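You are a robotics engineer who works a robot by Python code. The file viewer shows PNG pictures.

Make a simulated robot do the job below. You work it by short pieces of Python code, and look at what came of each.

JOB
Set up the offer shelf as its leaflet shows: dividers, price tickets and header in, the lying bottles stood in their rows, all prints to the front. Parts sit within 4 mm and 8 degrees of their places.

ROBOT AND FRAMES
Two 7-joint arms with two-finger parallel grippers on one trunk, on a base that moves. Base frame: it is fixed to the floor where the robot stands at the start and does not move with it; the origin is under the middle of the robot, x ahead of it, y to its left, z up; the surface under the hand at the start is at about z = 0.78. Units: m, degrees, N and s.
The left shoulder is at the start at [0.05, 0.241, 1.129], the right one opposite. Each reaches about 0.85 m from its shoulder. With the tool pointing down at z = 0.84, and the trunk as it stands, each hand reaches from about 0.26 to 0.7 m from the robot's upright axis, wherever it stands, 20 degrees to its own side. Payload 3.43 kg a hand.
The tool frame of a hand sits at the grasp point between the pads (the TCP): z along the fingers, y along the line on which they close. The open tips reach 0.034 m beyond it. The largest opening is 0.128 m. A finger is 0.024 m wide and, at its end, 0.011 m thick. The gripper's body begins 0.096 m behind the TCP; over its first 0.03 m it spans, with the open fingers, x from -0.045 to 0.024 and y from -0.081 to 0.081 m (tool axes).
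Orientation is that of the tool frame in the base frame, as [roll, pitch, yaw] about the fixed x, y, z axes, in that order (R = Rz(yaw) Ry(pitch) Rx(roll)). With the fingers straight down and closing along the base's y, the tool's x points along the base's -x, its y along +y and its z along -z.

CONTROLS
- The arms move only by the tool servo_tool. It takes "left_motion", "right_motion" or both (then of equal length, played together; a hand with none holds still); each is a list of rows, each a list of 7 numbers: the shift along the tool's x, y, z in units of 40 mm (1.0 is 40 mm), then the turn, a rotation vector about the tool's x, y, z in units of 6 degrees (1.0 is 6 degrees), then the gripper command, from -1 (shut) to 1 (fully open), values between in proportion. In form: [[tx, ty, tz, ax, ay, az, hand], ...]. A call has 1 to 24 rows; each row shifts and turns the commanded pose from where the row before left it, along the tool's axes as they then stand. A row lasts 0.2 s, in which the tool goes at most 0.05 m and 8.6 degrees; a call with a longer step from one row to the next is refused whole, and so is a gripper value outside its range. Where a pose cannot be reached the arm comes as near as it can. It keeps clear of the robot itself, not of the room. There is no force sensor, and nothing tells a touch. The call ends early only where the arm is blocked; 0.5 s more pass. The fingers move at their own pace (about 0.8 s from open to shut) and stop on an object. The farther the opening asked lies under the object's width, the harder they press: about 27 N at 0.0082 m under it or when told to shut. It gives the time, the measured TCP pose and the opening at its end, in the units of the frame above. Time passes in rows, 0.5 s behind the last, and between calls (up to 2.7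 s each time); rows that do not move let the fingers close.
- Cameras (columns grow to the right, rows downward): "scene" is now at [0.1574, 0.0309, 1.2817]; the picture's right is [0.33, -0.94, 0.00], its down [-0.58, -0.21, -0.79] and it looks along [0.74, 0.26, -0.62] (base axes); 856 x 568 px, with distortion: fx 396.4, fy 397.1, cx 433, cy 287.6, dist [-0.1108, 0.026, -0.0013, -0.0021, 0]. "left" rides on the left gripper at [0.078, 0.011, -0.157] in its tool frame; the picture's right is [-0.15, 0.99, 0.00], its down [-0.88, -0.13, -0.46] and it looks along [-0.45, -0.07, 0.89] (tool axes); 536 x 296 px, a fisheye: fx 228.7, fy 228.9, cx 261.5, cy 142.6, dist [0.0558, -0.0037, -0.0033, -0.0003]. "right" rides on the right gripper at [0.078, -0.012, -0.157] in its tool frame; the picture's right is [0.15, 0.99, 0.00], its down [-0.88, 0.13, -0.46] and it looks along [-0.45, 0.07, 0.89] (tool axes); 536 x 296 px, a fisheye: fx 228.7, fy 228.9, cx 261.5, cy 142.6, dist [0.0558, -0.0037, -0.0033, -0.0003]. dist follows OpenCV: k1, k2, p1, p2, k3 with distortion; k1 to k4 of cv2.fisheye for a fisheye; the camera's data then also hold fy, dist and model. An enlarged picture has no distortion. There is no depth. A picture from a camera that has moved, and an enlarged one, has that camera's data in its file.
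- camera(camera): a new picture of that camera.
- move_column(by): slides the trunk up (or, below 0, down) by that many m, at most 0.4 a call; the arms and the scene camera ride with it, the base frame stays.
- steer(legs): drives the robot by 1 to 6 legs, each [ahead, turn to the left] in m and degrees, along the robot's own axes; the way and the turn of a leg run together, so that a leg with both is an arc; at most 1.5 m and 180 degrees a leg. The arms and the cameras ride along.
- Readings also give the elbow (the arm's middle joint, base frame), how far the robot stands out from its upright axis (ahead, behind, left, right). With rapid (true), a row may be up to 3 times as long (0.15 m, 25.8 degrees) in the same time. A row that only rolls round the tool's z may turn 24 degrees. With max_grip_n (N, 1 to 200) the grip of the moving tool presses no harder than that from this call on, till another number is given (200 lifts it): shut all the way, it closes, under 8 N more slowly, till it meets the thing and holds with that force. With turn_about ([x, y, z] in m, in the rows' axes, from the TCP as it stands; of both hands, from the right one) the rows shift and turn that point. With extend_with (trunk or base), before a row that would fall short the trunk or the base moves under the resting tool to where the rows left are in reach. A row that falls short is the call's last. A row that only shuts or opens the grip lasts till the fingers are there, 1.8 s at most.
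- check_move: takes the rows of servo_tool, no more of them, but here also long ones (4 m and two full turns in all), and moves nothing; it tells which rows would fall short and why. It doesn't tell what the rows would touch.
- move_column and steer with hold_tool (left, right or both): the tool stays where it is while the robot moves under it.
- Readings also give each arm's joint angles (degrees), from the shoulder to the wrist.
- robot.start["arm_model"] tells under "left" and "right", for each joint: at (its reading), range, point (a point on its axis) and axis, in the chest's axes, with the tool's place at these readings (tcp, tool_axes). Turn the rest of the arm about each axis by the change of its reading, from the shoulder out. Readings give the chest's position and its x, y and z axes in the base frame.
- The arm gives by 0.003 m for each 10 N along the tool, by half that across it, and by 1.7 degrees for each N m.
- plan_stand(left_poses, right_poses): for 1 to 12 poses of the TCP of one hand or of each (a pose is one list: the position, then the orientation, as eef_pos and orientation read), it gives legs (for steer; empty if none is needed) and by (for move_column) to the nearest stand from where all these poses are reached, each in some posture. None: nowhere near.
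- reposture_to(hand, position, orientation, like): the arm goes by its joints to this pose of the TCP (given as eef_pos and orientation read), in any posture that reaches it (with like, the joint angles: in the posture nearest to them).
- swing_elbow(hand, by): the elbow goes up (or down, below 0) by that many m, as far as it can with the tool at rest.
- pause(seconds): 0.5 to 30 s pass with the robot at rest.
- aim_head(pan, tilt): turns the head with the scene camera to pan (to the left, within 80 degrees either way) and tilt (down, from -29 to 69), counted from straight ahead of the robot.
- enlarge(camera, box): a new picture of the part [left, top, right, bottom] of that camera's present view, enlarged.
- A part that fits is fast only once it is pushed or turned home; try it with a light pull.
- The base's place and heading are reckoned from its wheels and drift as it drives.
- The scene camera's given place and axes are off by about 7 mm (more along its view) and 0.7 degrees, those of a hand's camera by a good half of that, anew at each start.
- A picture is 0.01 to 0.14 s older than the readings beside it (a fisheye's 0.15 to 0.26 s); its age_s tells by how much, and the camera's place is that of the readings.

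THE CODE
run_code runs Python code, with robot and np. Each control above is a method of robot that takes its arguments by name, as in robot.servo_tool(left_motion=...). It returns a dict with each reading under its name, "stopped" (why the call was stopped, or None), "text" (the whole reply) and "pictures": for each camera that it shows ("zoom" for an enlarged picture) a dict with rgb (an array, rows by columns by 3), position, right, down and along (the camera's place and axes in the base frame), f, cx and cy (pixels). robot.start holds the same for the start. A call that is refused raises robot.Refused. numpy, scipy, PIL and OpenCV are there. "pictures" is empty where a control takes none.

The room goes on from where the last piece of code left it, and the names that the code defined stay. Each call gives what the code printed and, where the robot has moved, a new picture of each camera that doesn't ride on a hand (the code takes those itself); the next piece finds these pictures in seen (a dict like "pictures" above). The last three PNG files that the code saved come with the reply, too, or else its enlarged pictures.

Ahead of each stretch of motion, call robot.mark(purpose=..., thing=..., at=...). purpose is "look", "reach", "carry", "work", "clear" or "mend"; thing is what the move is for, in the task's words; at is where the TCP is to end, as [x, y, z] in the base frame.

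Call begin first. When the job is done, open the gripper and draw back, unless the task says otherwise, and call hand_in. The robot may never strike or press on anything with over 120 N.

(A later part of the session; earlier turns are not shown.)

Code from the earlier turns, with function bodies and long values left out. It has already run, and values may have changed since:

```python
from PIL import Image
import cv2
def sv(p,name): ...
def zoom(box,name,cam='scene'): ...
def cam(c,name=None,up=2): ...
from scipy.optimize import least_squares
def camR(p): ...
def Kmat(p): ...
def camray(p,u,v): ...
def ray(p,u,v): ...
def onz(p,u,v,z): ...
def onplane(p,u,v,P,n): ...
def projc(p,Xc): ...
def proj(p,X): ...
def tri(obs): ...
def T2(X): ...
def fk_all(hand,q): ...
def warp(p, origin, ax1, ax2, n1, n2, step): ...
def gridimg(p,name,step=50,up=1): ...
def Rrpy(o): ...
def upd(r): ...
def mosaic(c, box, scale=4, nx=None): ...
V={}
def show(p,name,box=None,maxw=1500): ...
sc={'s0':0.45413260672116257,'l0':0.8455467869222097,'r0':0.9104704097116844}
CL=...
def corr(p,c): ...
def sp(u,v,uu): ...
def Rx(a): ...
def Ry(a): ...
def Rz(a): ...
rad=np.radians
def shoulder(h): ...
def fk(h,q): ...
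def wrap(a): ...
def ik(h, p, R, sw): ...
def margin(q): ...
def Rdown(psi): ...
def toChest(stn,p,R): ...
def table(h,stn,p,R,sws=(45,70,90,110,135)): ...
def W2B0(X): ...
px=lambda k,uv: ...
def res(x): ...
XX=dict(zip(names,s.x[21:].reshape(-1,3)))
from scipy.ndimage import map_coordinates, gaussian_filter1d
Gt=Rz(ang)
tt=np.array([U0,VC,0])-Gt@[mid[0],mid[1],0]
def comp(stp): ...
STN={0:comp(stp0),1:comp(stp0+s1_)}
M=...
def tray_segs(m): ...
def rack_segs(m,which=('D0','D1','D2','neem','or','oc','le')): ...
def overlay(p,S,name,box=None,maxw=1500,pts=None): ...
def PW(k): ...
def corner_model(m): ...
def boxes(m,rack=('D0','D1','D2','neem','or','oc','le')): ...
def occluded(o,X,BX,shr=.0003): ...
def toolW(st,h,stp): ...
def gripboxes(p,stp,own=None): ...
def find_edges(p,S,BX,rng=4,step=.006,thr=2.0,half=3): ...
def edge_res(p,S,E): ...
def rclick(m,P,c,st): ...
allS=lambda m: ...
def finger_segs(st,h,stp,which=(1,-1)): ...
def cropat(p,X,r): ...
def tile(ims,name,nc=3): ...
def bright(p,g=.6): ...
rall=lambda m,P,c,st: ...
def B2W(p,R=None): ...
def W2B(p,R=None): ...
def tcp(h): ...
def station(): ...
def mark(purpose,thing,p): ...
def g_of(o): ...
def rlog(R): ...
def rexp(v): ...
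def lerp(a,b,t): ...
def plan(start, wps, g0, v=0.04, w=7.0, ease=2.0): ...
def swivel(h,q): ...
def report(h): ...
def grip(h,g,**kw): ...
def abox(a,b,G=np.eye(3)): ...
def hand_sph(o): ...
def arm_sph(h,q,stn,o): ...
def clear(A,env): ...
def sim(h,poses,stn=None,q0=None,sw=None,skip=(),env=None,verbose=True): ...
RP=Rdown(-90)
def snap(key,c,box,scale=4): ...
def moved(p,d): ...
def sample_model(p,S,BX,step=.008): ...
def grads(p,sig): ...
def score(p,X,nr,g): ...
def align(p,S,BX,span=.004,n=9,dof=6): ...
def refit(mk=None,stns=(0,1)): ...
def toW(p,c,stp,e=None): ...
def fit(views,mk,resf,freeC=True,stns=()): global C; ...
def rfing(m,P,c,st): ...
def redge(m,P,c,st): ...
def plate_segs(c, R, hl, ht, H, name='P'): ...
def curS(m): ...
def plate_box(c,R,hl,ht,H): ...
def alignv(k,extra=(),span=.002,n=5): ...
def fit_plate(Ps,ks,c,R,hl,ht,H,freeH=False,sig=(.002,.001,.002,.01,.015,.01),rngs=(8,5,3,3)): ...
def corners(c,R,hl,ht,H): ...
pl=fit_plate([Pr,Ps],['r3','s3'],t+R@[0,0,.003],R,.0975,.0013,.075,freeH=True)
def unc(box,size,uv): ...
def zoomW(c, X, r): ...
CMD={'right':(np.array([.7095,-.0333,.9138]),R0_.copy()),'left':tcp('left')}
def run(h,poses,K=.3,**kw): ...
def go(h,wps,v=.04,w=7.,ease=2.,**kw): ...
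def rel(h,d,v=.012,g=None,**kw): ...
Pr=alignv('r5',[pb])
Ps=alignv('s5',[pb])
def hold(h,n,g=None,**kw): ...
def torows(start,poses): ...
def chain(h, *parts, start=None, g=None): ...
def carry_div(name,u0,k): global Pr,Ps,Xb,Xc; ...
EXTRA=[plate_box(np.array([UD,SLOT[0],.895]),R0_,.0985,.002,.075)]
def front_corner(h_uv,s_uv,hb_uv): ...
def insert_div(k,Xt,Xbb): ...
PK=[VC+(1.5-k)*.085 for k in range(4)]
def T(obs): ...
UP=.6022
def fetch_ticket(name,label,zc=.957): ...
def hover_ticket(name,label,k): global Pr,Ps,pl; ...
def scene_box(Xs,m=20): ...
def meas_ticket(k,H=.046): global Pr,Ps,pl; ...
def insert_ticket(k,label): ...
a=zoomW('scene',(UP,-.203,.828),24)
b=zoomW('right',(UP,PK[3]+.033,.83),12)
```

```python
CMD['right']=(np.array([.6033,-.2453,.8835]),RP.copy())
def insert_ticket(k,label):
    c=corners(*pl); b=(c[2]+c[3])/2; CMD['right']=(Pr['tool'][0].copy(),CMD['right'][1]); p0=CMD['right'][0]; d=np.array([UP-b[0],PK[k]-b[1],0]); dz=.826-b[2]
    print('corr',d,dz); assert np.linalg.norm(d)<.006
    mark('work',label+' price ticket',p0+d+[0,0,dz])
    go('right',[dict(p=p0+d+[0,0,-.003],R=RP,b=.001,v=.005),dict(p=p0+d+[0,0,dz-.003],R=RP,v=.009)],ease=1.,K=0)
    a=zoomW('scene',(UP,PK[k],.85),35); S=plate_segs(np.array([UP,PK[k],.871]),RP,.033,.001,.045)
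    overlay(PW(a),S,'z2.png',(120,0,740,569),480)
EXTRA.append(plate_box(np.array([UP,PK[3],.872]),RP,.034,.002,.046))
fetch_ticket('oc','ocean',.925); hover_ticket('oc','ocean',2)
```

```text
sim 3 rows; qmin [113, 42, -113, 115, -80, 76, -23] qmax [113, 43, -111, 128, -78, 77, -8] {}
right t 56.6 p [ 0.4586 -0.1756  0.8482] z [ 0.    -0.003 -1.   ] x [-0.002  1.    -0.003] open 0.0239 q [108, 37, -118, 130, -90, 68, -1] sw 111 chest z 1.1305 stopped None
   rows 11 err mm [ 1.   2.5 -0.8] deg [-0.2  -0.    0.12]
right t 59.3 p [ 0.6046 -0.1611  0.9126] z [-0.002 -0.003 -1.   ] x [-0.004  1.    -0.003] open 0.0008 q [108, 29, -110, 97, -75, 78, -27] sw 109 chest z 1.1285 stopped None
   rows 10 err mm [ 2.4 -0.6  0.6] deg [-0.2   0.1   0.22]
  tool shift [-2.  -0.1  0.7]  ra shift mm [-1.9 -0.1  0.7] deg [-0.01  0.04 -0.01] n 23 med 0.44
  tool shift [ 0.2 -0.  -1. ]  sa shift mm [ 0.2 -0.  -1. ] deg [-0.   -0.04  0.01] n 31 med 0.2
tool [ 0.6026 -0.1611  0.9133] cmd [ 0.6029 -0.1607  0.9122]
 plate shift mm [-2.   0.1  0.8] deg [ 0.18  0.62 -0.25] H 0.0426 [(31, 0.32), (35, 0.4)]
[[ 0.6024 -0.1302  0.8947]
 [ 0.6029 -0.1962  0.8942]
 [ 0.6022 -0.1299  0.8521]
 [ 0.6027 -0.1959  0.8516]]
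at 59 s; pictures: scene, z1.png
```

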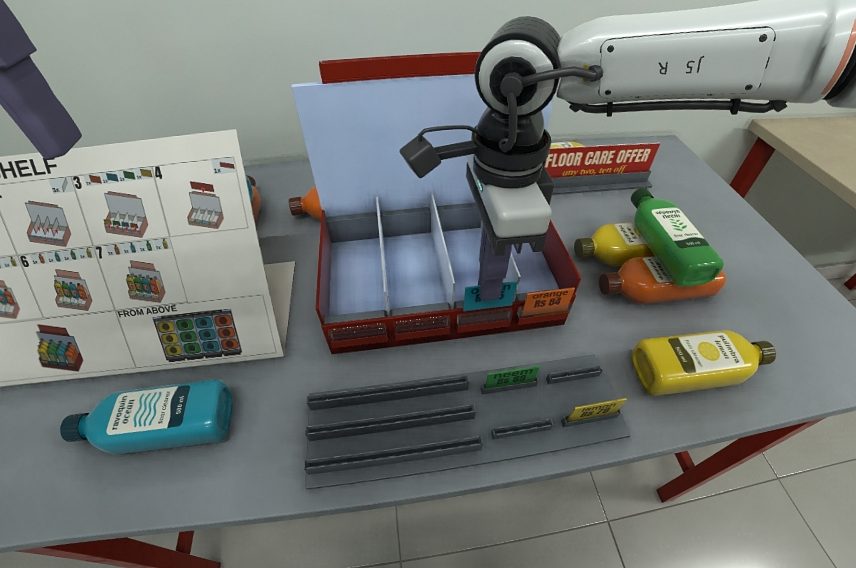

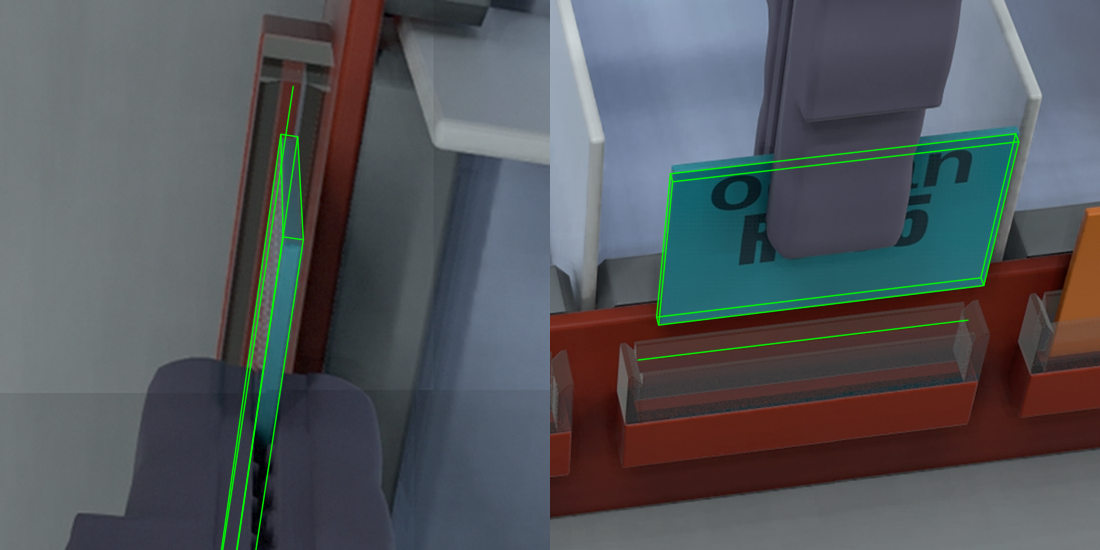

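```python
insert_ticket(2,'ocean')
def meas_ticket(k,H=.045):
    global Pr,Ps,pl
    snap('ra','right',[200,30,340,200],5); snap('sa','scene',scene_box([(.607,PK[k]+.08,.78),(.607,PK[k]-.08,.78),(.63,PK[k]+.08,.91),(.63,PK[k]-.08,.91)],10),6)
    t,R=tcp('right'); pb=plate_box(t+R@[0,0,.016],R,.035,.002,.05)
    Pr=alignv('ra',[pb]); Ps=alignv('sa',[pb]); t,R=Pr['tool']; print('tool',t,'cmd',CMD['right'][0])
    pl=fit_plate([Pr,Ps],['ra','sa'],t+R@[0,0,.0175],R,.033,.001,H,sig=(.002,.001,.002,.007,.01,.007)); print(corners(*pl))
    S={**plate_segs(*pl),'s':((UP,PK[k]+.034,.84),(UP,PK[k]-.034,.84))}
    tile([overlay(bright(Pr,.7),S,None,cropat(Pr,pl[0]+[0,.02,-.03],170),450),overlay(bright(Ps,.8),S,None,cropat(Ps,pl[0]+[0,0,-.035],250),450)],'z1.png',2)
```

```text
corr [-0.0002  0.0024  0.    ] -0.02584326126278058
right t 60.8 p [ 0.6015 -0.1588  0.8838] z [-0.003 -0.003 -1.   ] x [-0.002  1.    -0.003] open 0.0008 q [106, 28, -113, 97, -77, 74, -26] sw 110 chest z 1.1275 stopped None
   rows 5 err mm [-0.8 -0.  -0.6] deg [-0.2   0.2   0.12]
at 61 s; pictures: scene, z2.png
```

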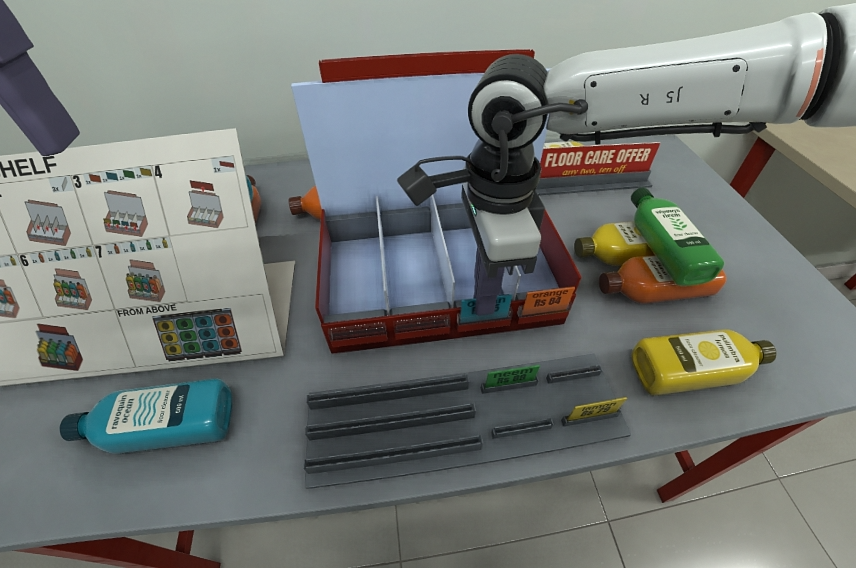

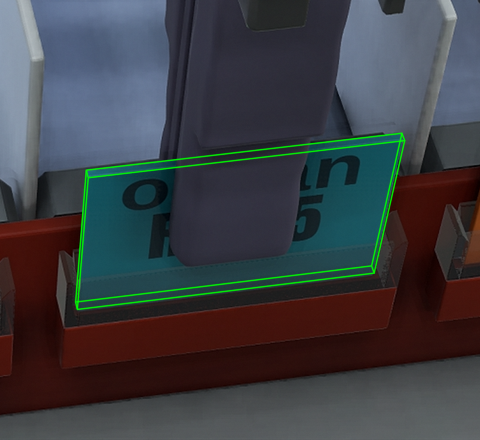

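```python
a=zoomW('scene',(UP,-.203,.842),30)
S={**plate_segs(np.array([UP,PK[2],.870]),RP,.033,.001,.045,'a'),**plate_segs(np.array([UP,PK[3],.870]),RP,.033,.001,.045,'b'),**tray_segs(M)}
tile([bright(a,.6)['rgb'],overlay(bright(PW(a),.6),S,None,None,856)],'z1.png',2)
```

```text
at 61 s; pictures: z1.png
```

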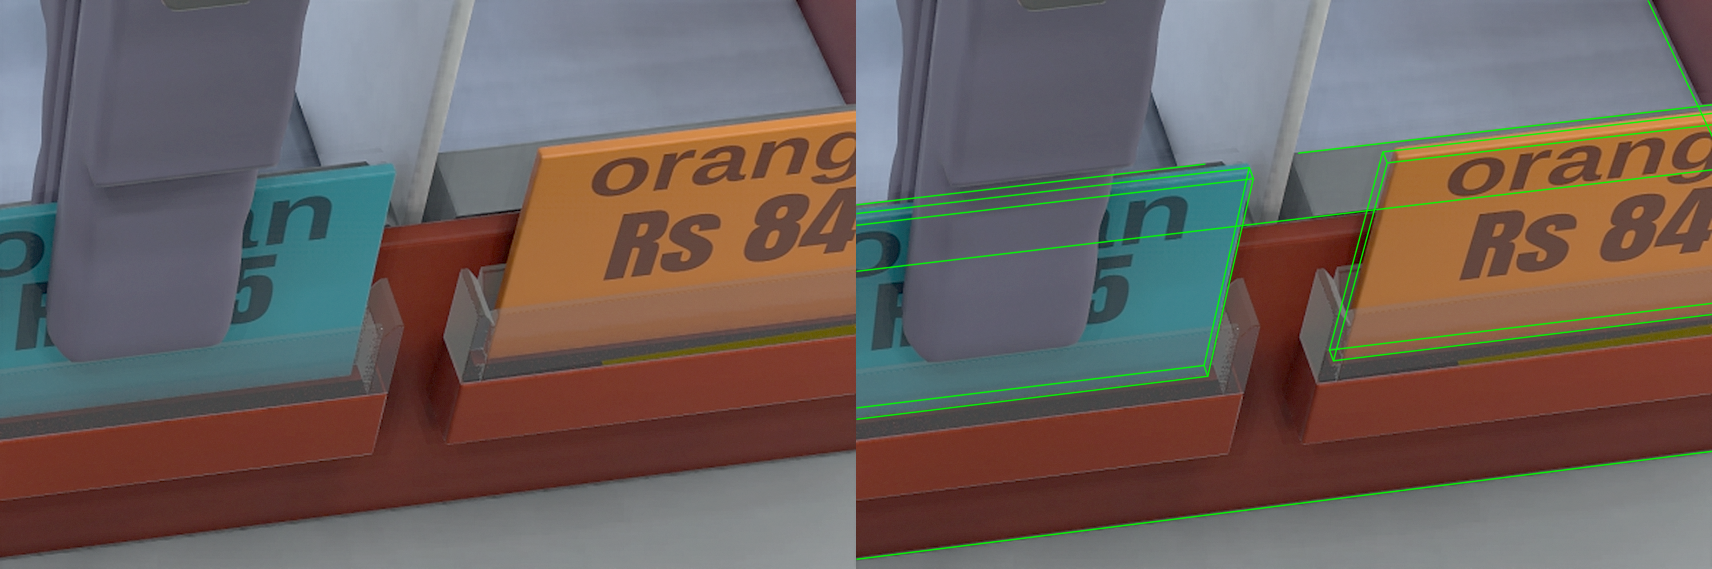

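```python
EXTRA.append(plate_box(np.array([UP,PK[2],.872]),RP,.034,.002,.046))
fetch_ticket('neem','neem',.925); hover_ticket('neem','neem',1)
```

```text
sim 1 rows; qmin [113, 36, -113, 114, -76, 75, -17] qmax [113, 36, -113, 114, -76, 75, -17] {}
right t 63.3 p [ 0.5198 -0.1793  0.8483] z [ 0.005  0.004 -1.   ] x [-0.002  1.     0.003] open 0.0241 q [107, 36, -118, 118, -86, 68, -12] sw 111 chest z 1.1263 stopped None
   rows 9 err mm [ 2.1 -1.3 -0.7] deg [ 0.2  -0.3   0.12]
right t 66.1 p [ 0.6037 -0.0764  0.9127] z [-0.002  0.003 -1.   ] x [-0.002  1.     0.003] open 0.0005 q [107, 16, -108, 89, -73, 77, -21] sw 111 chest z 1.1296 stopped None
   rows 10 err mm [ 1.5 -0.9  0.7] deg [0.2  0.1  0.12]
  tool shift [-2.  -0.   0.7]  ra shift mm [-1.9 -0.   0.7] deg [-0.    0.05 -0.02] n 16 med 0.7
  tool shift [ 0.2  0.  -0.9]  sa shift mm [ 0.2 -0.  -0.9] deg [-0.   -0.04  0.  ] n 29 med 0.25
tool [ 0.6017 -0.0764  0.9134] cmd [ 0.6027 -0.0758  0.9122]
 plate shift mm [ 0.4 -0.  -1.1] deg [-0.01 -0.02 -0.05] H 0.045 [(36, 0.28), (24, 0.14)]
[[ 0.6015 -0.0429  0.8971]
 [ 0.6017 -0.1089  0.8969]
 [ 0.6014 -0.0428  0.8521]
 [ 0.6016 -0.1088  0.8519]]
at 66 s; pictures: scene, z1.png
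```

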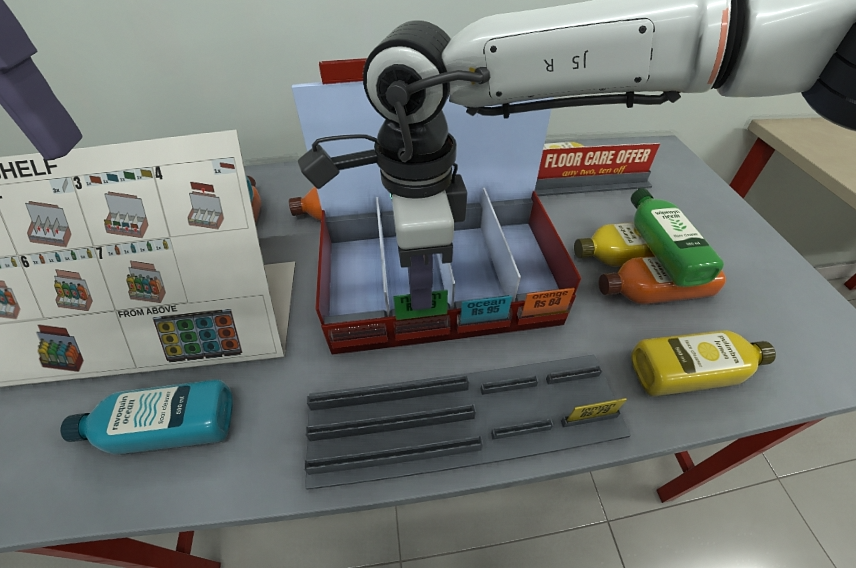

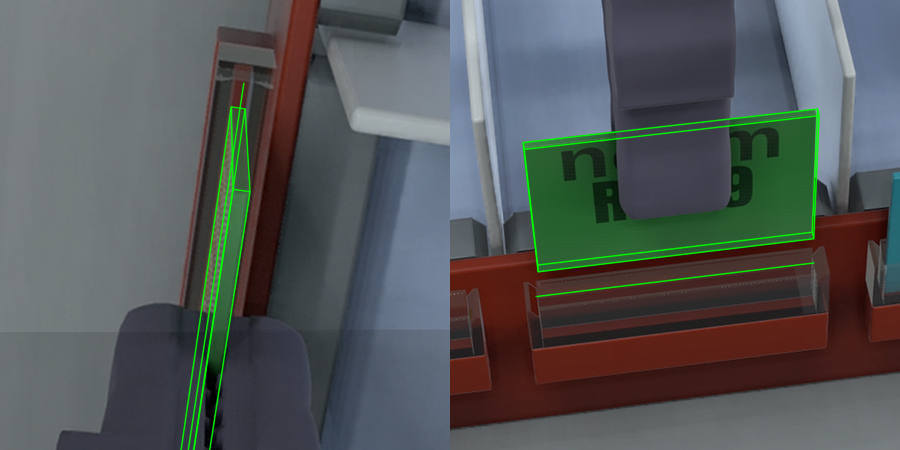

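```python
insert_ticket(1,'neem')
```

```text
corr [0.0007 0.0003 0.    ] -0.026001175873466287
right t 67.4 p [ 0.6029 -0.0755  0.8874] z [-0.     0.003 -1.   ] x [-0.002  1.     0.003] open 0.0005 q [104, 15, -110, 89, -76, 75, -21] sw 111 chest z 1.131 stopped None
   rows 5 err mm [0.5 0.6 3. ] deg [0.2  0.   0.12]
at 67 s; pictures: scene, z2.png
```

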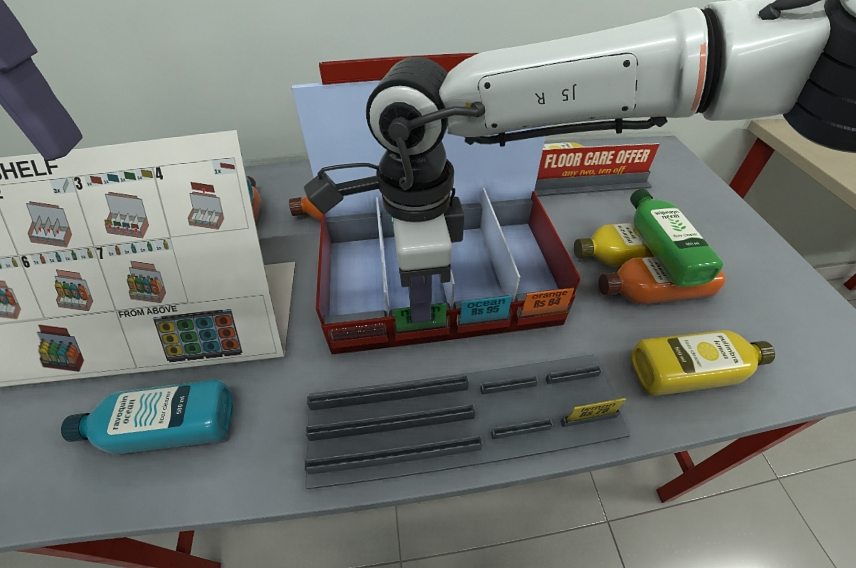

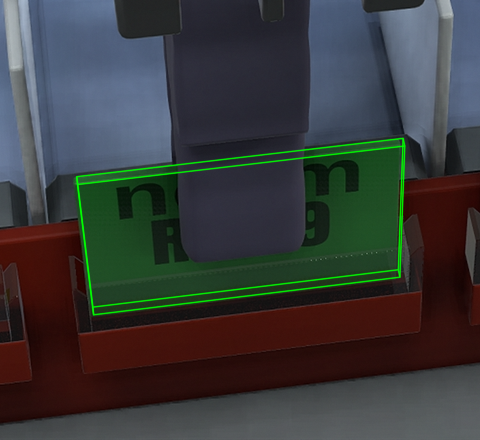

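```python
EXTRA.append(plate_box(np.array([UP,PK[1],.872]),RP,.034,.002,.046))
fetch_ticket('le','lemon',.945); hover_ticket('le','lemon',0)
```

```text
sim 5 rows; qmin [112, 26, -124, 103, -78, 72, -19] qmax [124, 52, -109, 131, -72, 77, -17] {'div1': (0.026, 0)}
right t 70.8 p [ 0.4578 -0.2662  0.8457] z [-0.002  0.002 -1.   ] x [0.007 1.    0.002] open 0.0238 q [108, 58, -121, 134, -94, 72, -16] sw 105 chest z 1.1309 stopped None
   rows 13 err mm [ 0.2  2.  -3.3] deg [ 0.1   0.1  -0.38]
right t 74.6 p [0.6026 0.0111 0.9117] z [-0.002 -0.    -1.   ] x [-0.  1.  0.] open 0.0012 q [104, 0, -106, 75, -72, 79, -19] sw 111 chest z 1.1294 stopped None
   rows 15 err mm [ 0.4  1.6 -0.3] deg [-0.    0.1   0.02]
  tool shift [-0.5  0.2  0.5]  ra shift mm [-0.4  0.2  0.4] deg [-0.03  0.05  0.02] n 29 med 0.33
  tool shift [0.1 0.2 0.1]  sa shift mm [0.1 0.2 0.1] deg [ 0.02 -0.01  0.01] n 20 med 0.12
tool [0.6021 0.0113 0.9122] cmd [0.6023 0.01   0.9119]
 plate shift mm [-3.1  0.2  1.4] deg [0.04 0.11 0.01] H 0.045 [(33, 0.34), (20, 0.21)]
[[ 0.6022  0.0411  0.8933]
 [ 0.6022 -0.0249  0.8932]
 [ 0.602   0.0412  0.8483]
 [ 0.6021 -0.0248  0.8482]]
at 75 s; pictures: scene, z1.png
```

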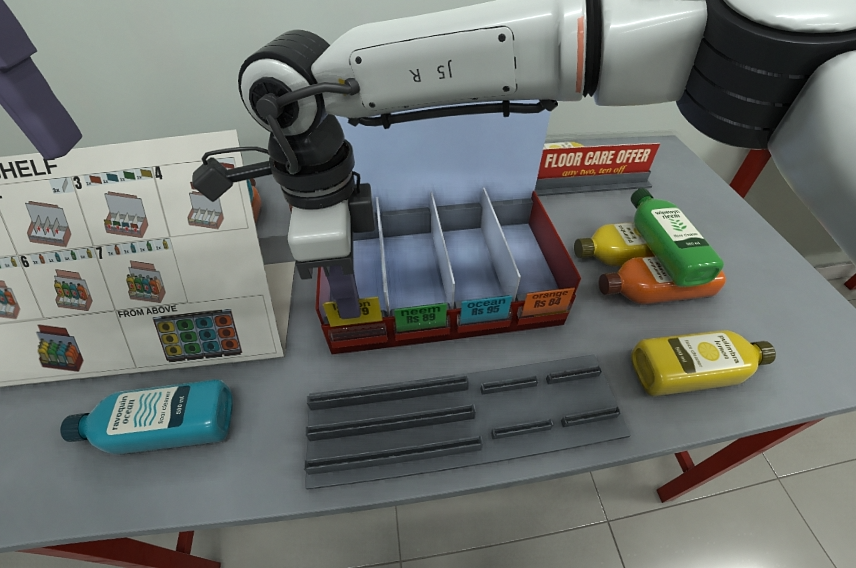

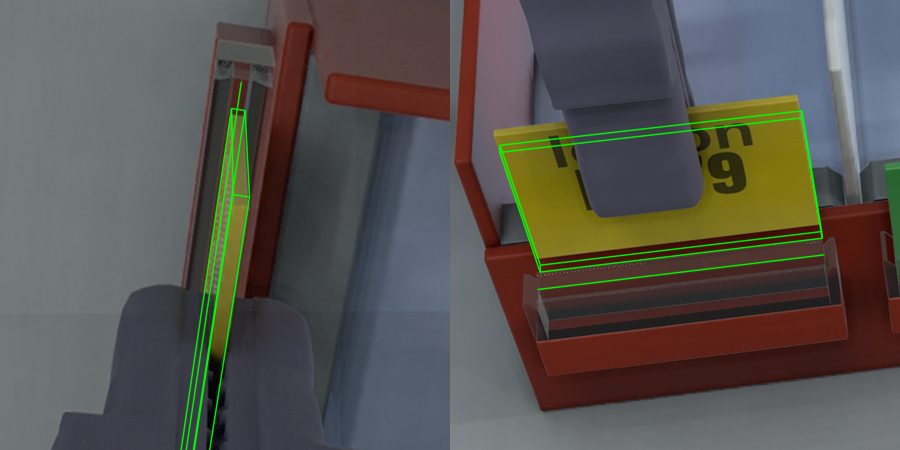

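```python
pl=fit_plate([Pr,Ps],['ra','sa'],pl[0]+[0,0,.005],pl[1],.033,.001,.045,sig=(.002,.001,.002,.007,.01,.007),rngs=(4,3,3)); print(corners(*pl))
assert abs(pl[0][2]-.8985)<.002
insert_ticket(0,'lemon')
```

```text
plate shift mm [ 0.2 -0.2 -0.6] deg [-0.05 -0.34  0.13] H 0.045 [(32, 0.25), (18, 0.08)]
[[ 0.602   0.0413  0.8987]
 [ 0.6019 -0.0247  0.899 ]
 [ 0.6019  0.0411  0.8537]
 [ 0.6018 -0.0249  0.854 ]]
corr [0.0003 0.0014 0.    ] -0.027855464162673704
right t 75.9 p [0.6012 0.0105 0.8842] z [-0.003  0.002 -1.   ] x [-0.002  1.     0.002] open 0.0012 q [101, 0, -108, 75, -74, 76, -19] sw 111 chest z 1.1297 stopped None
   rows 5 err mm [-1.2 -2.1  2.9] deg [0.1  0.2  0.12]
at 76 s; pictures: scene, z2.png
```

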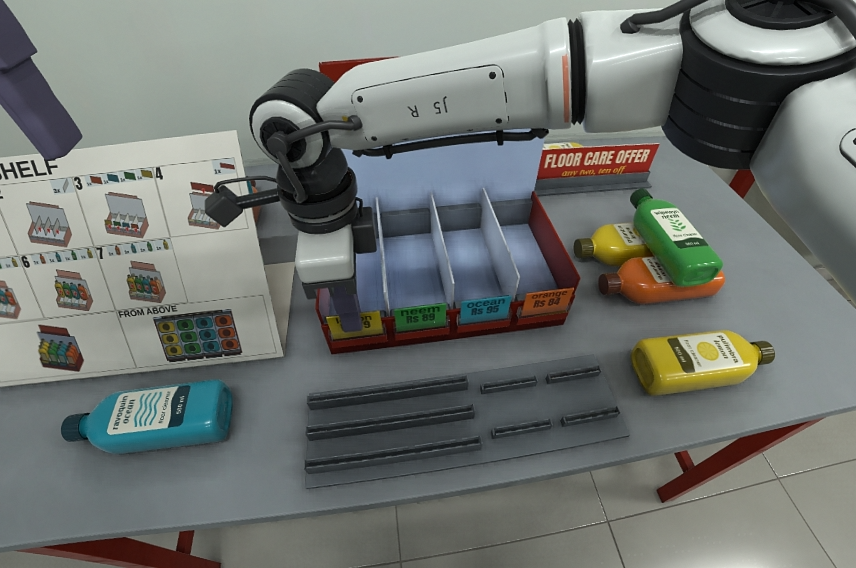

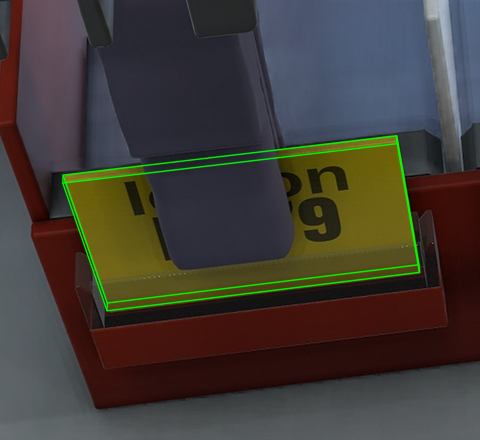

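```python
EXTRA.append(plate_box(np.array([UP,PK[0],.872]),RP,.034,.002,.046))
ims=[]
for k in ('l1','l0','r1'):
    im=warp(bright(PW(k),.8),[.58,.41,.803],[0,-1,0],[-1,0,0],1000,480,.00025).copy()
    for j in range(0,1000,80): cv2.line(im,(j,0),(j,480),(255,255,0),1); cv2.putText(im,'%.2f'%(.41-j*.00025),(j+2,12),0,.4,(255,0,0),1)
    for j in range(0,480,80): cv2.line(im,(0,j),(1000,j),(255,255,0),1); cv2.putText(im,'%.2f'%(.58-j*.00025),(2,j+25),0,.4,(255,0,0),1)
    ims.append(im)
tile(ims[:2],'z1.png',1)
p=PW('s0'); im=warp(bright(p,.8),[.925,-.32,.90],[0,-1,0],[0,0,-1],1280,520,.00025).copy()
for j in range(0,1280,80): cv2.putText(im,'%.2f'%(-.32-j*.00025),(j+2,12),0,.4,(255,0,0),1); cv2.line(im,(j,0),(j,20),(255,255,0),1)
p=PW('s1'); im2=warp(bright(p,.8),[.925,-.32,.90],[0,-1,0],[0,0,-1],1280,520,.00025).copy()
tile([im,im2],'z2.png',1)
```

```text
at 76 s; pictures: z1.png, z2.png
```

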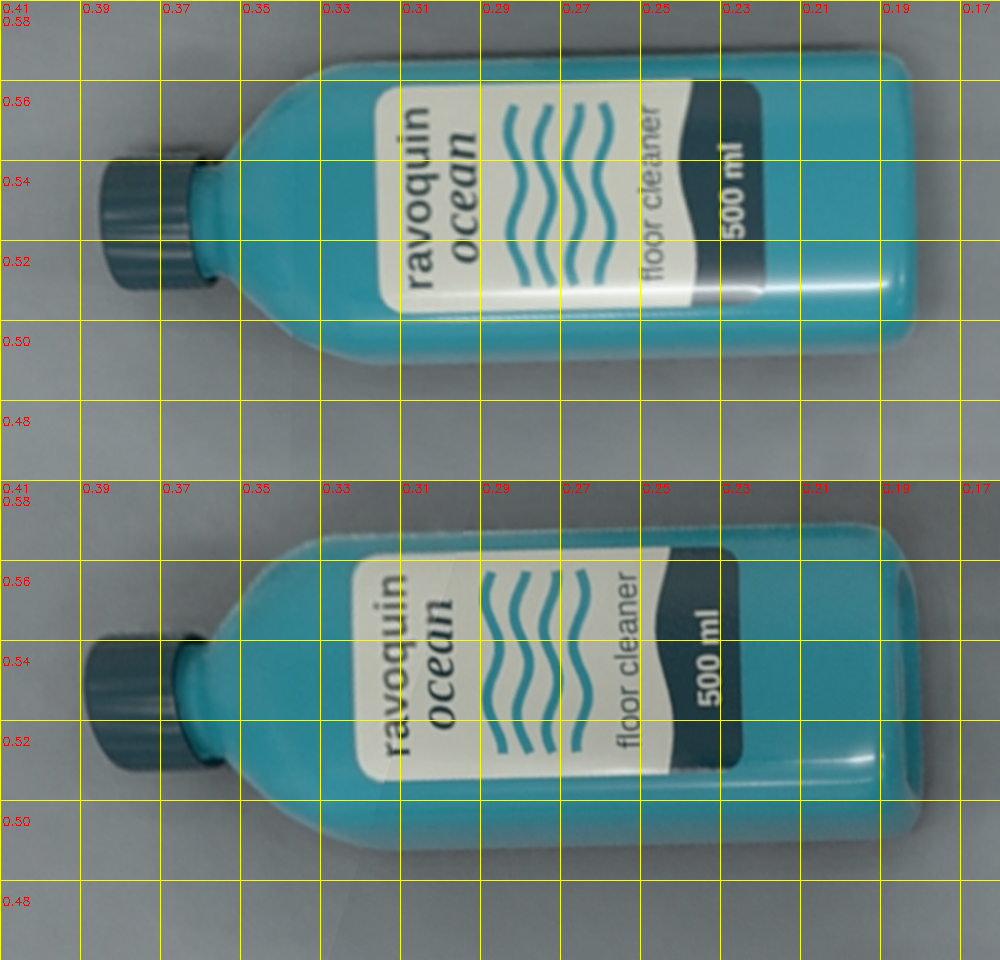

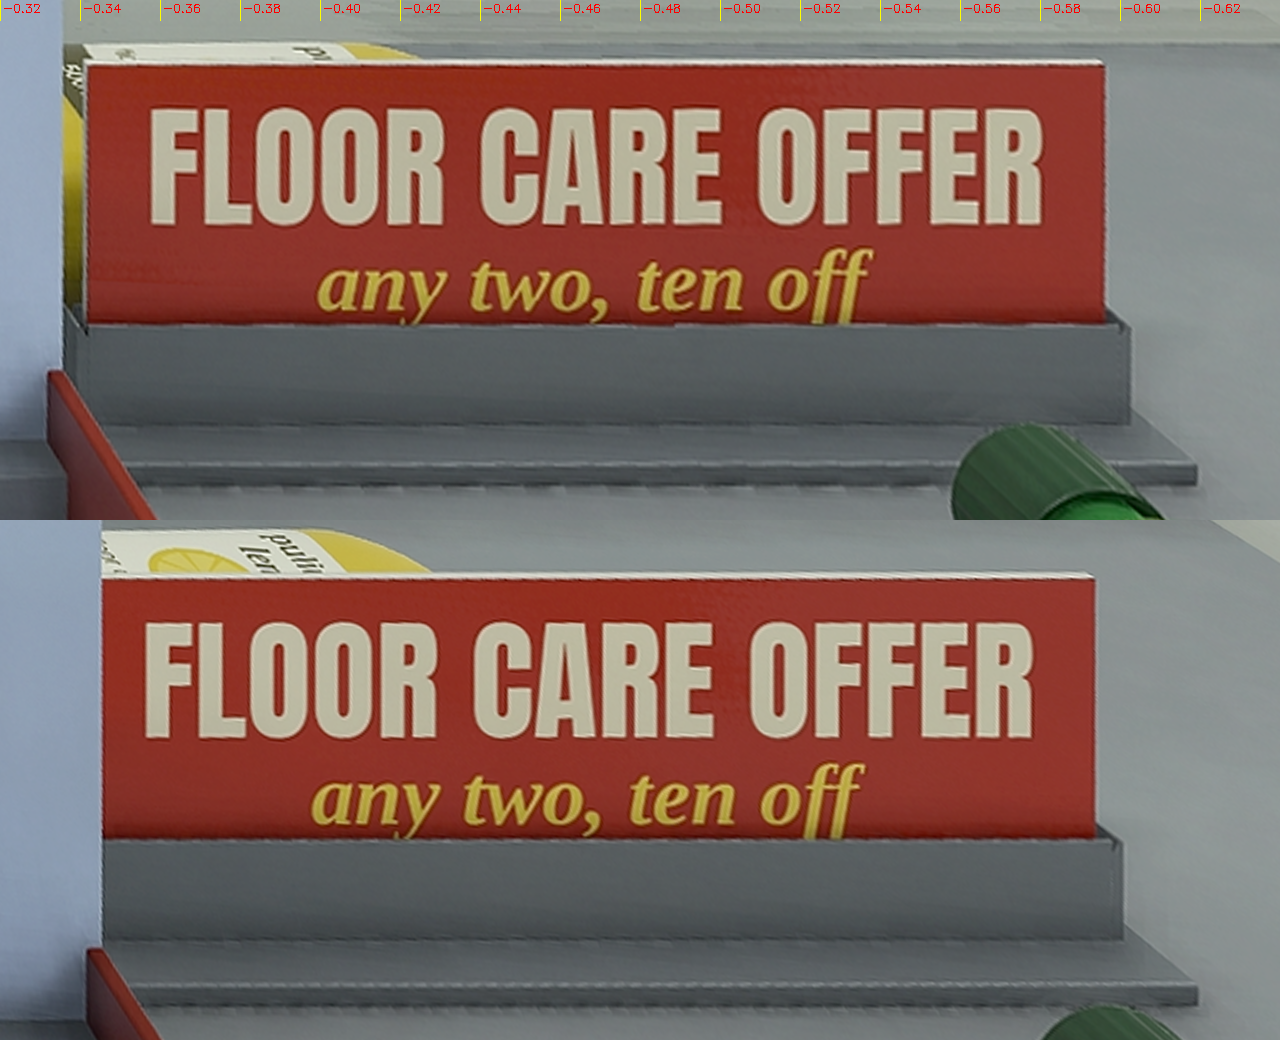

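```python
z=zoomW('scene',(.635,.205,.815),42); p=PW(z)
BR,BL,TR=[Gt@XX[n]+tt for n in ('leafBR','leafBL','leafTR')]
BRp=tri([(PW(k),*px(k,uv)) for k,uv in CL['leafBR'].items()])[0]; BLp=tri([(PW(k),*px(k,uv)) for k,uv in CL['leafBL'].items()])[0]; TRp=tri([(PW(k),*px(k,uv)) for k,uv in CL['leafTR'].items()])[0]
print(BRp,BLp,TRp)
e1=(BRp-BLp)/np.linalg.norm(BRp-BLp); e2=BRp-TRp; e2-=e1*(e2@e1); e2/=np.linalg.norm(e2)
im=warp(bright(p,.8),BRp-e1*.165-e2*.088,e1,e2,1400,880,.0001); Image.fromarray(im).save('z1.png'); LEAF=im
```

```text
[0.6108 0.1213 0.7842] [0.6096 0.5391 0.7886] [0.7597 0.1203 1.0441]
at 76 s; pictures: z1.png
```

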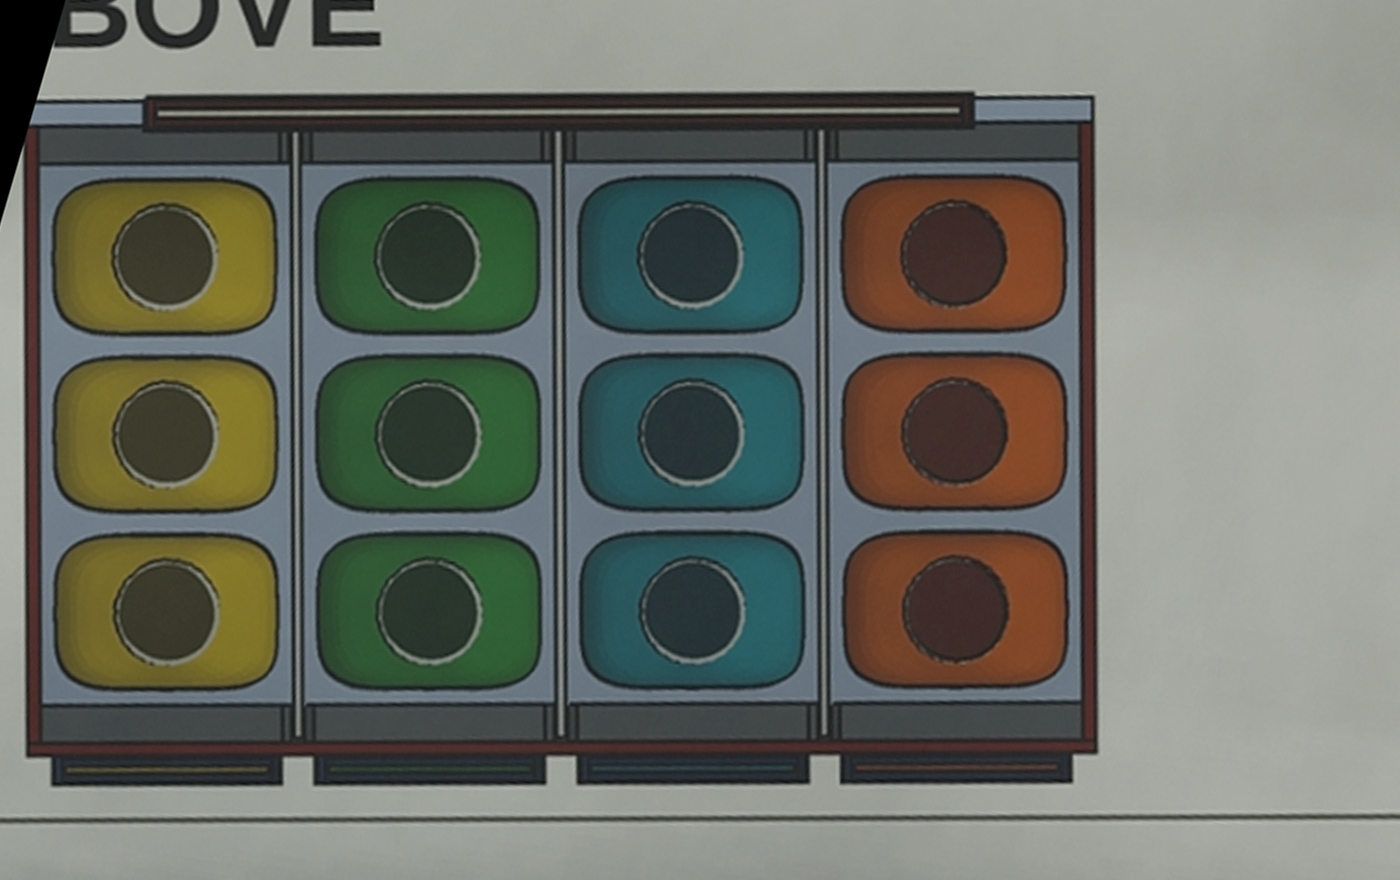

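```python
ROWU=[.767,.710,.653]; ZF=.8195
BM=dict(a=.036,b=.025,n=3.6,h1=.136,h2=.173,rn=.0135,hc=.178,L=.200,rc=.0168,rb=.006,pw=1.7,l0=.040,l1=.133,lw=.0275)
def prof(m):
    P=[]
    for t in np.linspace(0,np.pi/2,5): d=m['rb']*(1-np.sin(t)); P.append((m['rb']*(1-np.cos(t)),m['a']-d,m['b']-d,m['n']))
    for h in np.linspace(m['rb'],m['h1'],16)[1:]: P.append((h,m['a'],m['b'],m['n']))
    for t in np.linspace(0,1,8)[1:]:
        s=t**m['pw']; P.append((m['h1']+(m['h2']-m['h1'])*t,m['a']+(m['rn']-m['a'])*s,m['b']+(m['rn']-m['b'])*s,m['n']+(2-m['n'])*s))
    P+=[(m['hc']-.0005,m['rn'],m['rn'],2)]
    for h,r in ((m['hc'],m['rc']-.002),(m['hc']+.0003,m['rc']-.0004),(m['hc']+.002,m['rc']),(m['hc']+.007,m['rc']),(m['hc']+.012,m['rc']),(m['L']-.005,m['rc']),(m['L']-.0015,m['rc']),(m['L']-.0003,m['rc']-.0008),(m['L'],m['rc']-.003)): P.append((h,r,r,2))
    return np.array(P)
NA=64; _an=np.linspace(0,2*np.pi,NA,endpoint=False)
def mesh(m):
    P=prof(m); c,s=np.cos(_an)[None],np.sin(_an)[None]; n=P[:,3:4]
    r=(np.abs(c)**n+np.abs(s)**n)**(-1/n)
    # bottle axes: x label normal, y width, z along
    return np.stack([P[:,2:3]*r*c,P[:,1:2]*r*s,np.repeat(P[:,:1],NA,1)],-1)
def label_pts(m):
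    X=[];N=[]; xs=lambda y:m['b']*(1-np.abs(y/m['a'])**m['n'])**(1/m['n'])+.0002
    for y in np.linspace(-.02,.02,9):
        for h,s in ((m['l0'],-1),(m['l1'],1)): X.append((xs(y),y,h)); N.append((0,0,s))
    for h in np.linspace(m['l0']+.008,m['l1']-.008,10):
        for s in (1,-1): X.append((xs(m['lw']),s*m['lw'],h)); N.append((-.4,s,0))
    return np.array(X),np.array(N)
def inside(m,X,shr=.0008):
    P=prof(m); a,b,n=[np.interp(X[...,2],P[:,0],P[:,i]) for i in (1,2,3)]
    return (X[...,2]>shr)&(X[...,2]<m['L']-shr)&((np.abs(X[...,0])/(b-shr))**n+(np.abs(X[...,1])/(a-shr))**n<1)
def occ_bottle(o,X,pose,m,shr=.0008):
    t,R=pose; d=o-X; d/=np.linalg.norm(d,axis=1)[:,None]; Q=X[:,None]+d[:,None]*np.arange(.003,.33,.004)[None,:,None]
    return inside(m,(Q-t)@R,shr).any(1)
def bottle_pts(p,pose,m,BX=(),others=()):
    t,R=pose; G=mesh(m); o=(np.array(p['position'])-t)@R
    N=np.cross(np.roll(G,-1,1)-np.roll(G,1,1),np.gradient(G,axis=0)); N/=np.linalg.norm(N,axis=-1,keepdims=True)
    N[0]=[0,0,-1]; N[-1]=[0,0,1]; f=(N*(G-o)).sum(-1); idx=np.arange(G.shape[0]*NA).reshape(-1,NA); f_=f.ravel(); pairs=[]
    for A,B in ((idx,np.roll(idx,-1,1)),(idx[:-1],idx[1:])):
        A,B=A.ravel(),B.ravel(); k=f_[A]*f_[B]<0; pairs.append(np.c_[A[k],B[k],f_[A[k]]/(f_[A[k]]-f_[B[k]])])
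    pr=np.vstack(pairs); A,B,w=pr[:,0].astype(int),pr[:,1].astype(int),pr[:,2:]
    def pts(m): G=mesh(m).reshape(-1,3); return np.vstack([G[A]*(1-w)+G[B]*w,label_pts(m)[0]])
    X=pts(m); Nl=np.vstack([N.reshape(-1,3)[A]*(1-w)+N.reshape(-1,3)[B]*w,label_pts(m)[1]]); Xw=t+X@R.T; ow=np.array(p['position'])
    ok=~occ_bottle(ow,Xw,pose,m)&((Xw-ow)@p['along']>.03); lab=np.arange(len(X))>=len(A); vd=(o-X)/np.linalg.norm(o-X,axis=1)[:,None]
    ok&=~lab|(vd[:,0]*.9+np.where(np.abs(Nl[:,1])>.5,np.sign(X[:,1])*.42*vd[:,1],0)>.25)
    if len(BX): ok&=~occluded(ow,Xw,BX)
    for q in others: ok&=~occ_bottle(ow,Xw,q,m,-.001)
    uv=proj(p,Xw); H,W=p['rgb'].shape[:2]; ok&=(uv[:,0]>12)&(uv[:,0]<W-12)&(uv[:,1]>12)&(uv[:,1]<H-12)
    nr=proj(p,Xw+Nl@R.T*1e-3)-uv; tg=np.cross(Nl,[1,0,0])[lab]; tg=proj(p,Xw[lab]+tg@R.T*1e-3)-uv[lab]; nr[lab]=np.stack([-tg[:,1],tg[:,0]],1)
    nr/=np.linalg.norm(nr,axis=1)[:,None]+1e-12; k=np.nonzero(ok)[0]
    return (lambda m:pts(m)[k]),uv[k],nr[k]
def search(p,uv,nr,rng,thr=1.5):
    if len(uv)==0: return np.zeros((0,2)),np.zeros(0,bool)
    ss=np.arange(-rng-4,rng+4.01,.5); al=np.arange(-2,3); d=np.stack([nr[:,1],-nr[:,0]],1)
    g=(uv[:,None,None]+ss[None,:,None,None]*nr[:,None,None]+al[None,None,:,None]*d[:,None,None]).astype(np.float32).reshape(len(uv),-1,2)
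    pr=cv2.remap(p['rgb'],g[...,0],g[...,1],cv2.INTER_LINEAR).astype(float).reshape(len(uv),len(ss),5,3); bad=pr.sum(3).min((1,2))<3; pr=pr.mean(2)
    ch=pr-pr.mean(2,keepdims=True); pr=np.concatenate([pr.mean(2,keepdims=True),2*ch],2)
    gr=np.linalg.norm(gaussian_filter1d(pr,2,axis=1,order=1),axis=2)*2
    pk=(gr>np.roll(gr,1,1))&(gr>=np.roll(gr,-1,1))&(np.abs(ss)<=rng)[None]&(gr>thr); scr=np.where(pk,gr**.7*np.exp(-.7*(ss/rng)**2),0); j=scr.argmax(1).clip(1,len(ss)-2); i=np.arange(len(uv))
    a,b,c=gr[i,j-1],gr[i,j],gr[i,j+1]; dd=np.clip(.5*(a-c)/np.minimum(a-2*b+c,-1e-9),-1,1)
    return uv+nr*(ss[j]+.5*dd)[:,None],(scr.max(1)>0)&~bad
rob=lambda r:np.sign(r)*np.sqrt(np.log1p(r*r))
def fit_bottle(views,pose,sig=(.02,.02,.02,.2,.2,.2),keys=(),others=(),mms=(8,5,3,2,1.2,1.2),pivot=.1):
    # views: (P, boxes); shifts and turns in the bottle's own axes about the height pivot
    t0,R0=pose; x=np.r_[np.zeros(6),[BM[k] for k in keys]]; x0=x.copy(); pv=np.array([0,0,pivot])
    def un(x): R=R0@rexp(x[3:6]); return (t0+R0@(pv+x[:3])-R@pv,R),{**BM,**dict(zip(keys,x[6:]))}
    for mm in mms:
        ps,m=un(x); D=[]
        for p,BX in views:
            fp,uv,nr=bottle_pts(p,ps,m,BX,others); ppm=p['f']/((ps[0]+ps[1][:,2]*.1-p['position'])@p['along'])/1e3
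            e,ok=search(p,uv,nr,max(3,mm*ppm)); D.append((p,fp,nr,e,ok,max(.8,ppm*mm/4)))
        def f(x):
            ps,m=un(x); r=[(((proj(p,ps[0]+fp(m)@ps[1].T)-e)*nr).sum(1)/s)[ok] for p,fp,nr,e,ok,s in D if len(e)]
            return np.r_[rob(np.concatenate(r)),x[:6]/sig,(x[6:]-x0[6:])/(np.abs(x0[6:])*.2)]
        x=least_squares(f,x,x_scale=np.r_[[.001]*3,[.01]*3,np.abs(x0[6:])*.05],max_nfev=15).x
    ps,m=un(x); BM.update(m)
    st=[(int(ok.sum()),round(float(np.median(np.abs(((proj(p,ps[0]+fp(m)@ps[1].T)-e)*nr).sum(1)[ok]))),2)) for p,fp,nr,e,ok,s in D if ok.sum()]
    print(' bottle bottom',ps[0],'cap',ps[0]+ps[1][:,2]*.189,'axis',ps[1][:,2].round(3),'label',ps[1][:,0].round(3),st); return ps
def lying(u,v,ang,z=.8045):
    a=np.array([np.cos(rad(ang)),np.sin(rad(ang)),0]); n=np.array([0,0,1.]); return np.array([u,v,z]),np.stack([n,np.cross(a,n),a],1)
def draw_b(p,poses,size=500,BX=(),r=None):
    uv=np.vstack([bottle_pts(p,q,BM,BX)[1] for q in poses]); c=(uv.min(0)+uv.max(0))/2; r=(uv.max(0)-uv.min(0)).max()/2+40
    return overlay(bright(p,.8),{},None,(c[0]-r,c[1]-r,c[0]+r,c[1]+r),size,pts=uv)
def vw(k): return PW(k),boxes(M,())+gripboxes(V[k],STN[V[k]['stn']])
BOT={}
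vs=[vw(k) for k in ('l1','l0','r1','r0','s0','s1')]
BOT['B1']=fit_bottle(vs,lying(.530,.183,91.5))
for it in range(2): BOT['B1']=fit_bottle(vs,BOT['B1'],keys=list(BM),mms=(3,2,1.2,1.2))
print({k:round(float(v),4) for k,v in BM.items()})
tile([draw_b(vs[i][0],[BOT['B1']]) for i in (0,2,4)],'z1.png')
```

```text
bottle bottom [0.5283 0.1825 0.8058] cap [0.5245 0.3714 0.8027] axis [-0.02   1.    -0.016] label [0.023 0.017 1.   ] [(185, 0.69), (190, 0.64), (171, 0.65), (83, 0.96), (153, 1.38), (73, 1.87)]
 bottle bottom [0.529  0.1819 0.8037] cap [0.5241 0.3709 0.8043] axis [-0.026  1.     0.003] label [ 0.    -0.003  1.   ] [(186, 0.4), (194, 0.3), (170, 0.34), (84, 0.38), (181, 0.27), (74, 0.45)]
 bottle bottom [0.529  0.1819 0.8036] cap [0.5241 0.3708 0.8043] axis [-0.026  1.     0.003] label [-0.    -0.004  1.   ] [(186, 0.42), (196, 0.27), (170, 0.36), (84, 0.37), (185, 0.25), (74, 0.44)]
{'a': 0.036, 'b': 0.0256, 'n': 4.0481, 'h1': 0.1362, 'h2': 0.1724, 'rn': 0.0136, 'hc': 0.1764, 'L': 0.1987, 'rc': 0.0166, 'rb': 0.0098, 'pw': 1.7397, 'l0': 0.0422, 'l1': 0.1327, 'lw': 0.0271}
at 76 s; pictures: z1.png
```

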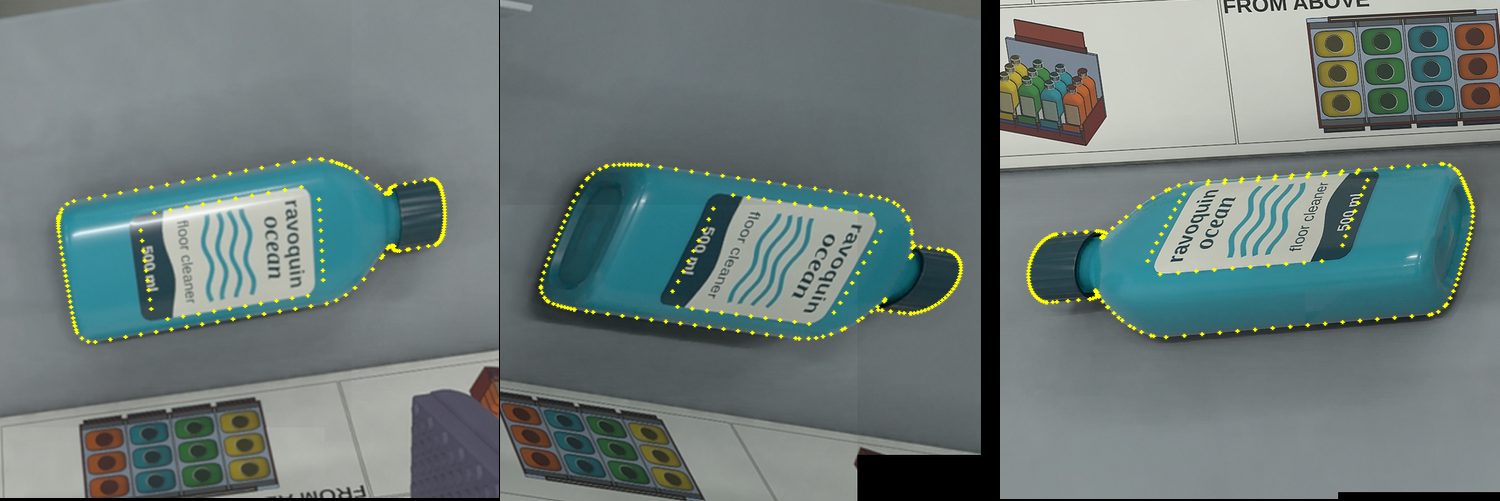

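```python
BM.update(l0=.0355,l1=.127)
BOT['B1']=fit_bottle(vs,BOT['B1'],keys=list(BM),mms=(3,2,1.2,1.2)); print({k:round(float(v),4) for k,v in BM.items()})
LY=(.001,.02,.02,.2,.01,.01)
BOT['Y1']=fit_bottle([vw(k) for k in ('s0','r0','r1','s1')],lying(.5,-.367,-92),LY)
BOT['G1']=fit_bottle([vw(k) for k in ('s0','r0','s1')],lying(.607,-.497,-2,.855),LY)
BOT['O1']=fit_bottle([vw(k) for k in ('s0','r0','r1','s1')],lying(.65,-.572,90),LY,others=[BOT['G1']])
BOT['Y2']=fit_bottle([vw(k) for k in ('s0','r0','r1','s1')],lying(.73,-.565,89),LY,others=[BOT['G1'],BOT['O1']])
a=draw_b(PW('s0'),[BOT[k] for k in ('Y1','G1','O1','Y2')],600); b=draw_b(PW('r0'),[BOT[k] for k in ('Y1','G1','O1','Y2')],600); tile([a,b],'z1.png',2)
P1=PW('r1'); k=sc['r1']
print('G3 bottom',onz(P1,1138/k,1042/k,.81),'G3 label centre',onz(P1,1182/k,984/k,.83),'B2 cap',onz(P1,1158/k,965/k,.855),'spot',onz(P1,273/k,780/k,.80),'Y3 label dark',onz(P1,182/k,913/k,.83))
print('O2 cap',tri([(PW('s0'),620/sc['s0'],286/sc['s0']),(PW('s1'),376/sc['s1'],511/sc['s1']),(PW('l0'),789/sc['l0'],800/sc['l0'])]))
print('hdr',tri([(PW(k),*px(k,uv)) for k,uv in CL['hdrTR'].items()]))
```

```text
bottle bottom [0.529  0.1819 0.8037] cap [0.5241 0.3708 0.8043] axis [-0.026  1.     0.003] label [ 0.    -0.003  1.   ] [(199, 0.4), (209, 0.23), (182, 0.34), (88, 0.35), (194, 0.26), (81, 0.34)]
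{'a': 0.036, 'b': 0.0257, 'n': 4.0185, 'h1': 0.136, 'h2': 0.1723, 'rn': 0.0136, 'hc': 0.1764, 'L': 0.1986, 'rc': 0.0166, 'rb': 0.0097, 'pw': 1.7589, 'l0': 0.037, 'l1': 0.1288, 'lw': 0.0271}
 bottle bottom [ 0.5058 -0.36    0.8032] cap [ 0.4955 -0.5488  0.8042] axis [-0.054 -0.999  0.005] label [0.005 0.005 1.   ] [(186, 0.24), (176, 0.46), (76, 0.37), (63, 0.27)]
 bottle bottom [ 0.6076 -0.4909  0.8533] cap [ 0.7966 -0.4924  0.8537] axis [ 1.    -0.008  0.002] label [-0.002 -0.     1.   ] [(180, 0.35), (64, 0.29), (126, 0.3)]
 bottle bottom [ 0.6513 -0.568   0.8027] cap [ 0.6555 -0.379   0.804 ] axis [0.022 1.    0.007] label [-0.004 -0.006  1.   ] [(174, 0.64), (146, 0.41), (154, 0.39), (150, 0.57)]
 bottle bottom [ 0.7525 -0.5586  0.8031] cap [ 0.7341 -0.3705  0.8028] axis [-0.097  0.995 -0.002] label [-0.008  0.001  1.   ] [(99, 0.85), (70, 0.89), (11, 0.82), (101, 1.21)]
G3 bottom [1.0432 0.4795 0.81  ] G3 label centre [0.9547 0.4553 0.83  ] B2 cap [0.9184 0.3936 0.855 ] spot [ 0.8821 -0.3165  0.8   ] Y3 label dark [ 0.9984 -0.3795  0.83  ]
O2 cap (array([0.9242, 0.1239, 0.806 ]), [0.0013, 0.0024, 0.0021])
hdr (array([ 0.9448, -0.6103,  0.8717]), [0.0006, 0.0006])
at 76 s; pictures: z1.png
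```

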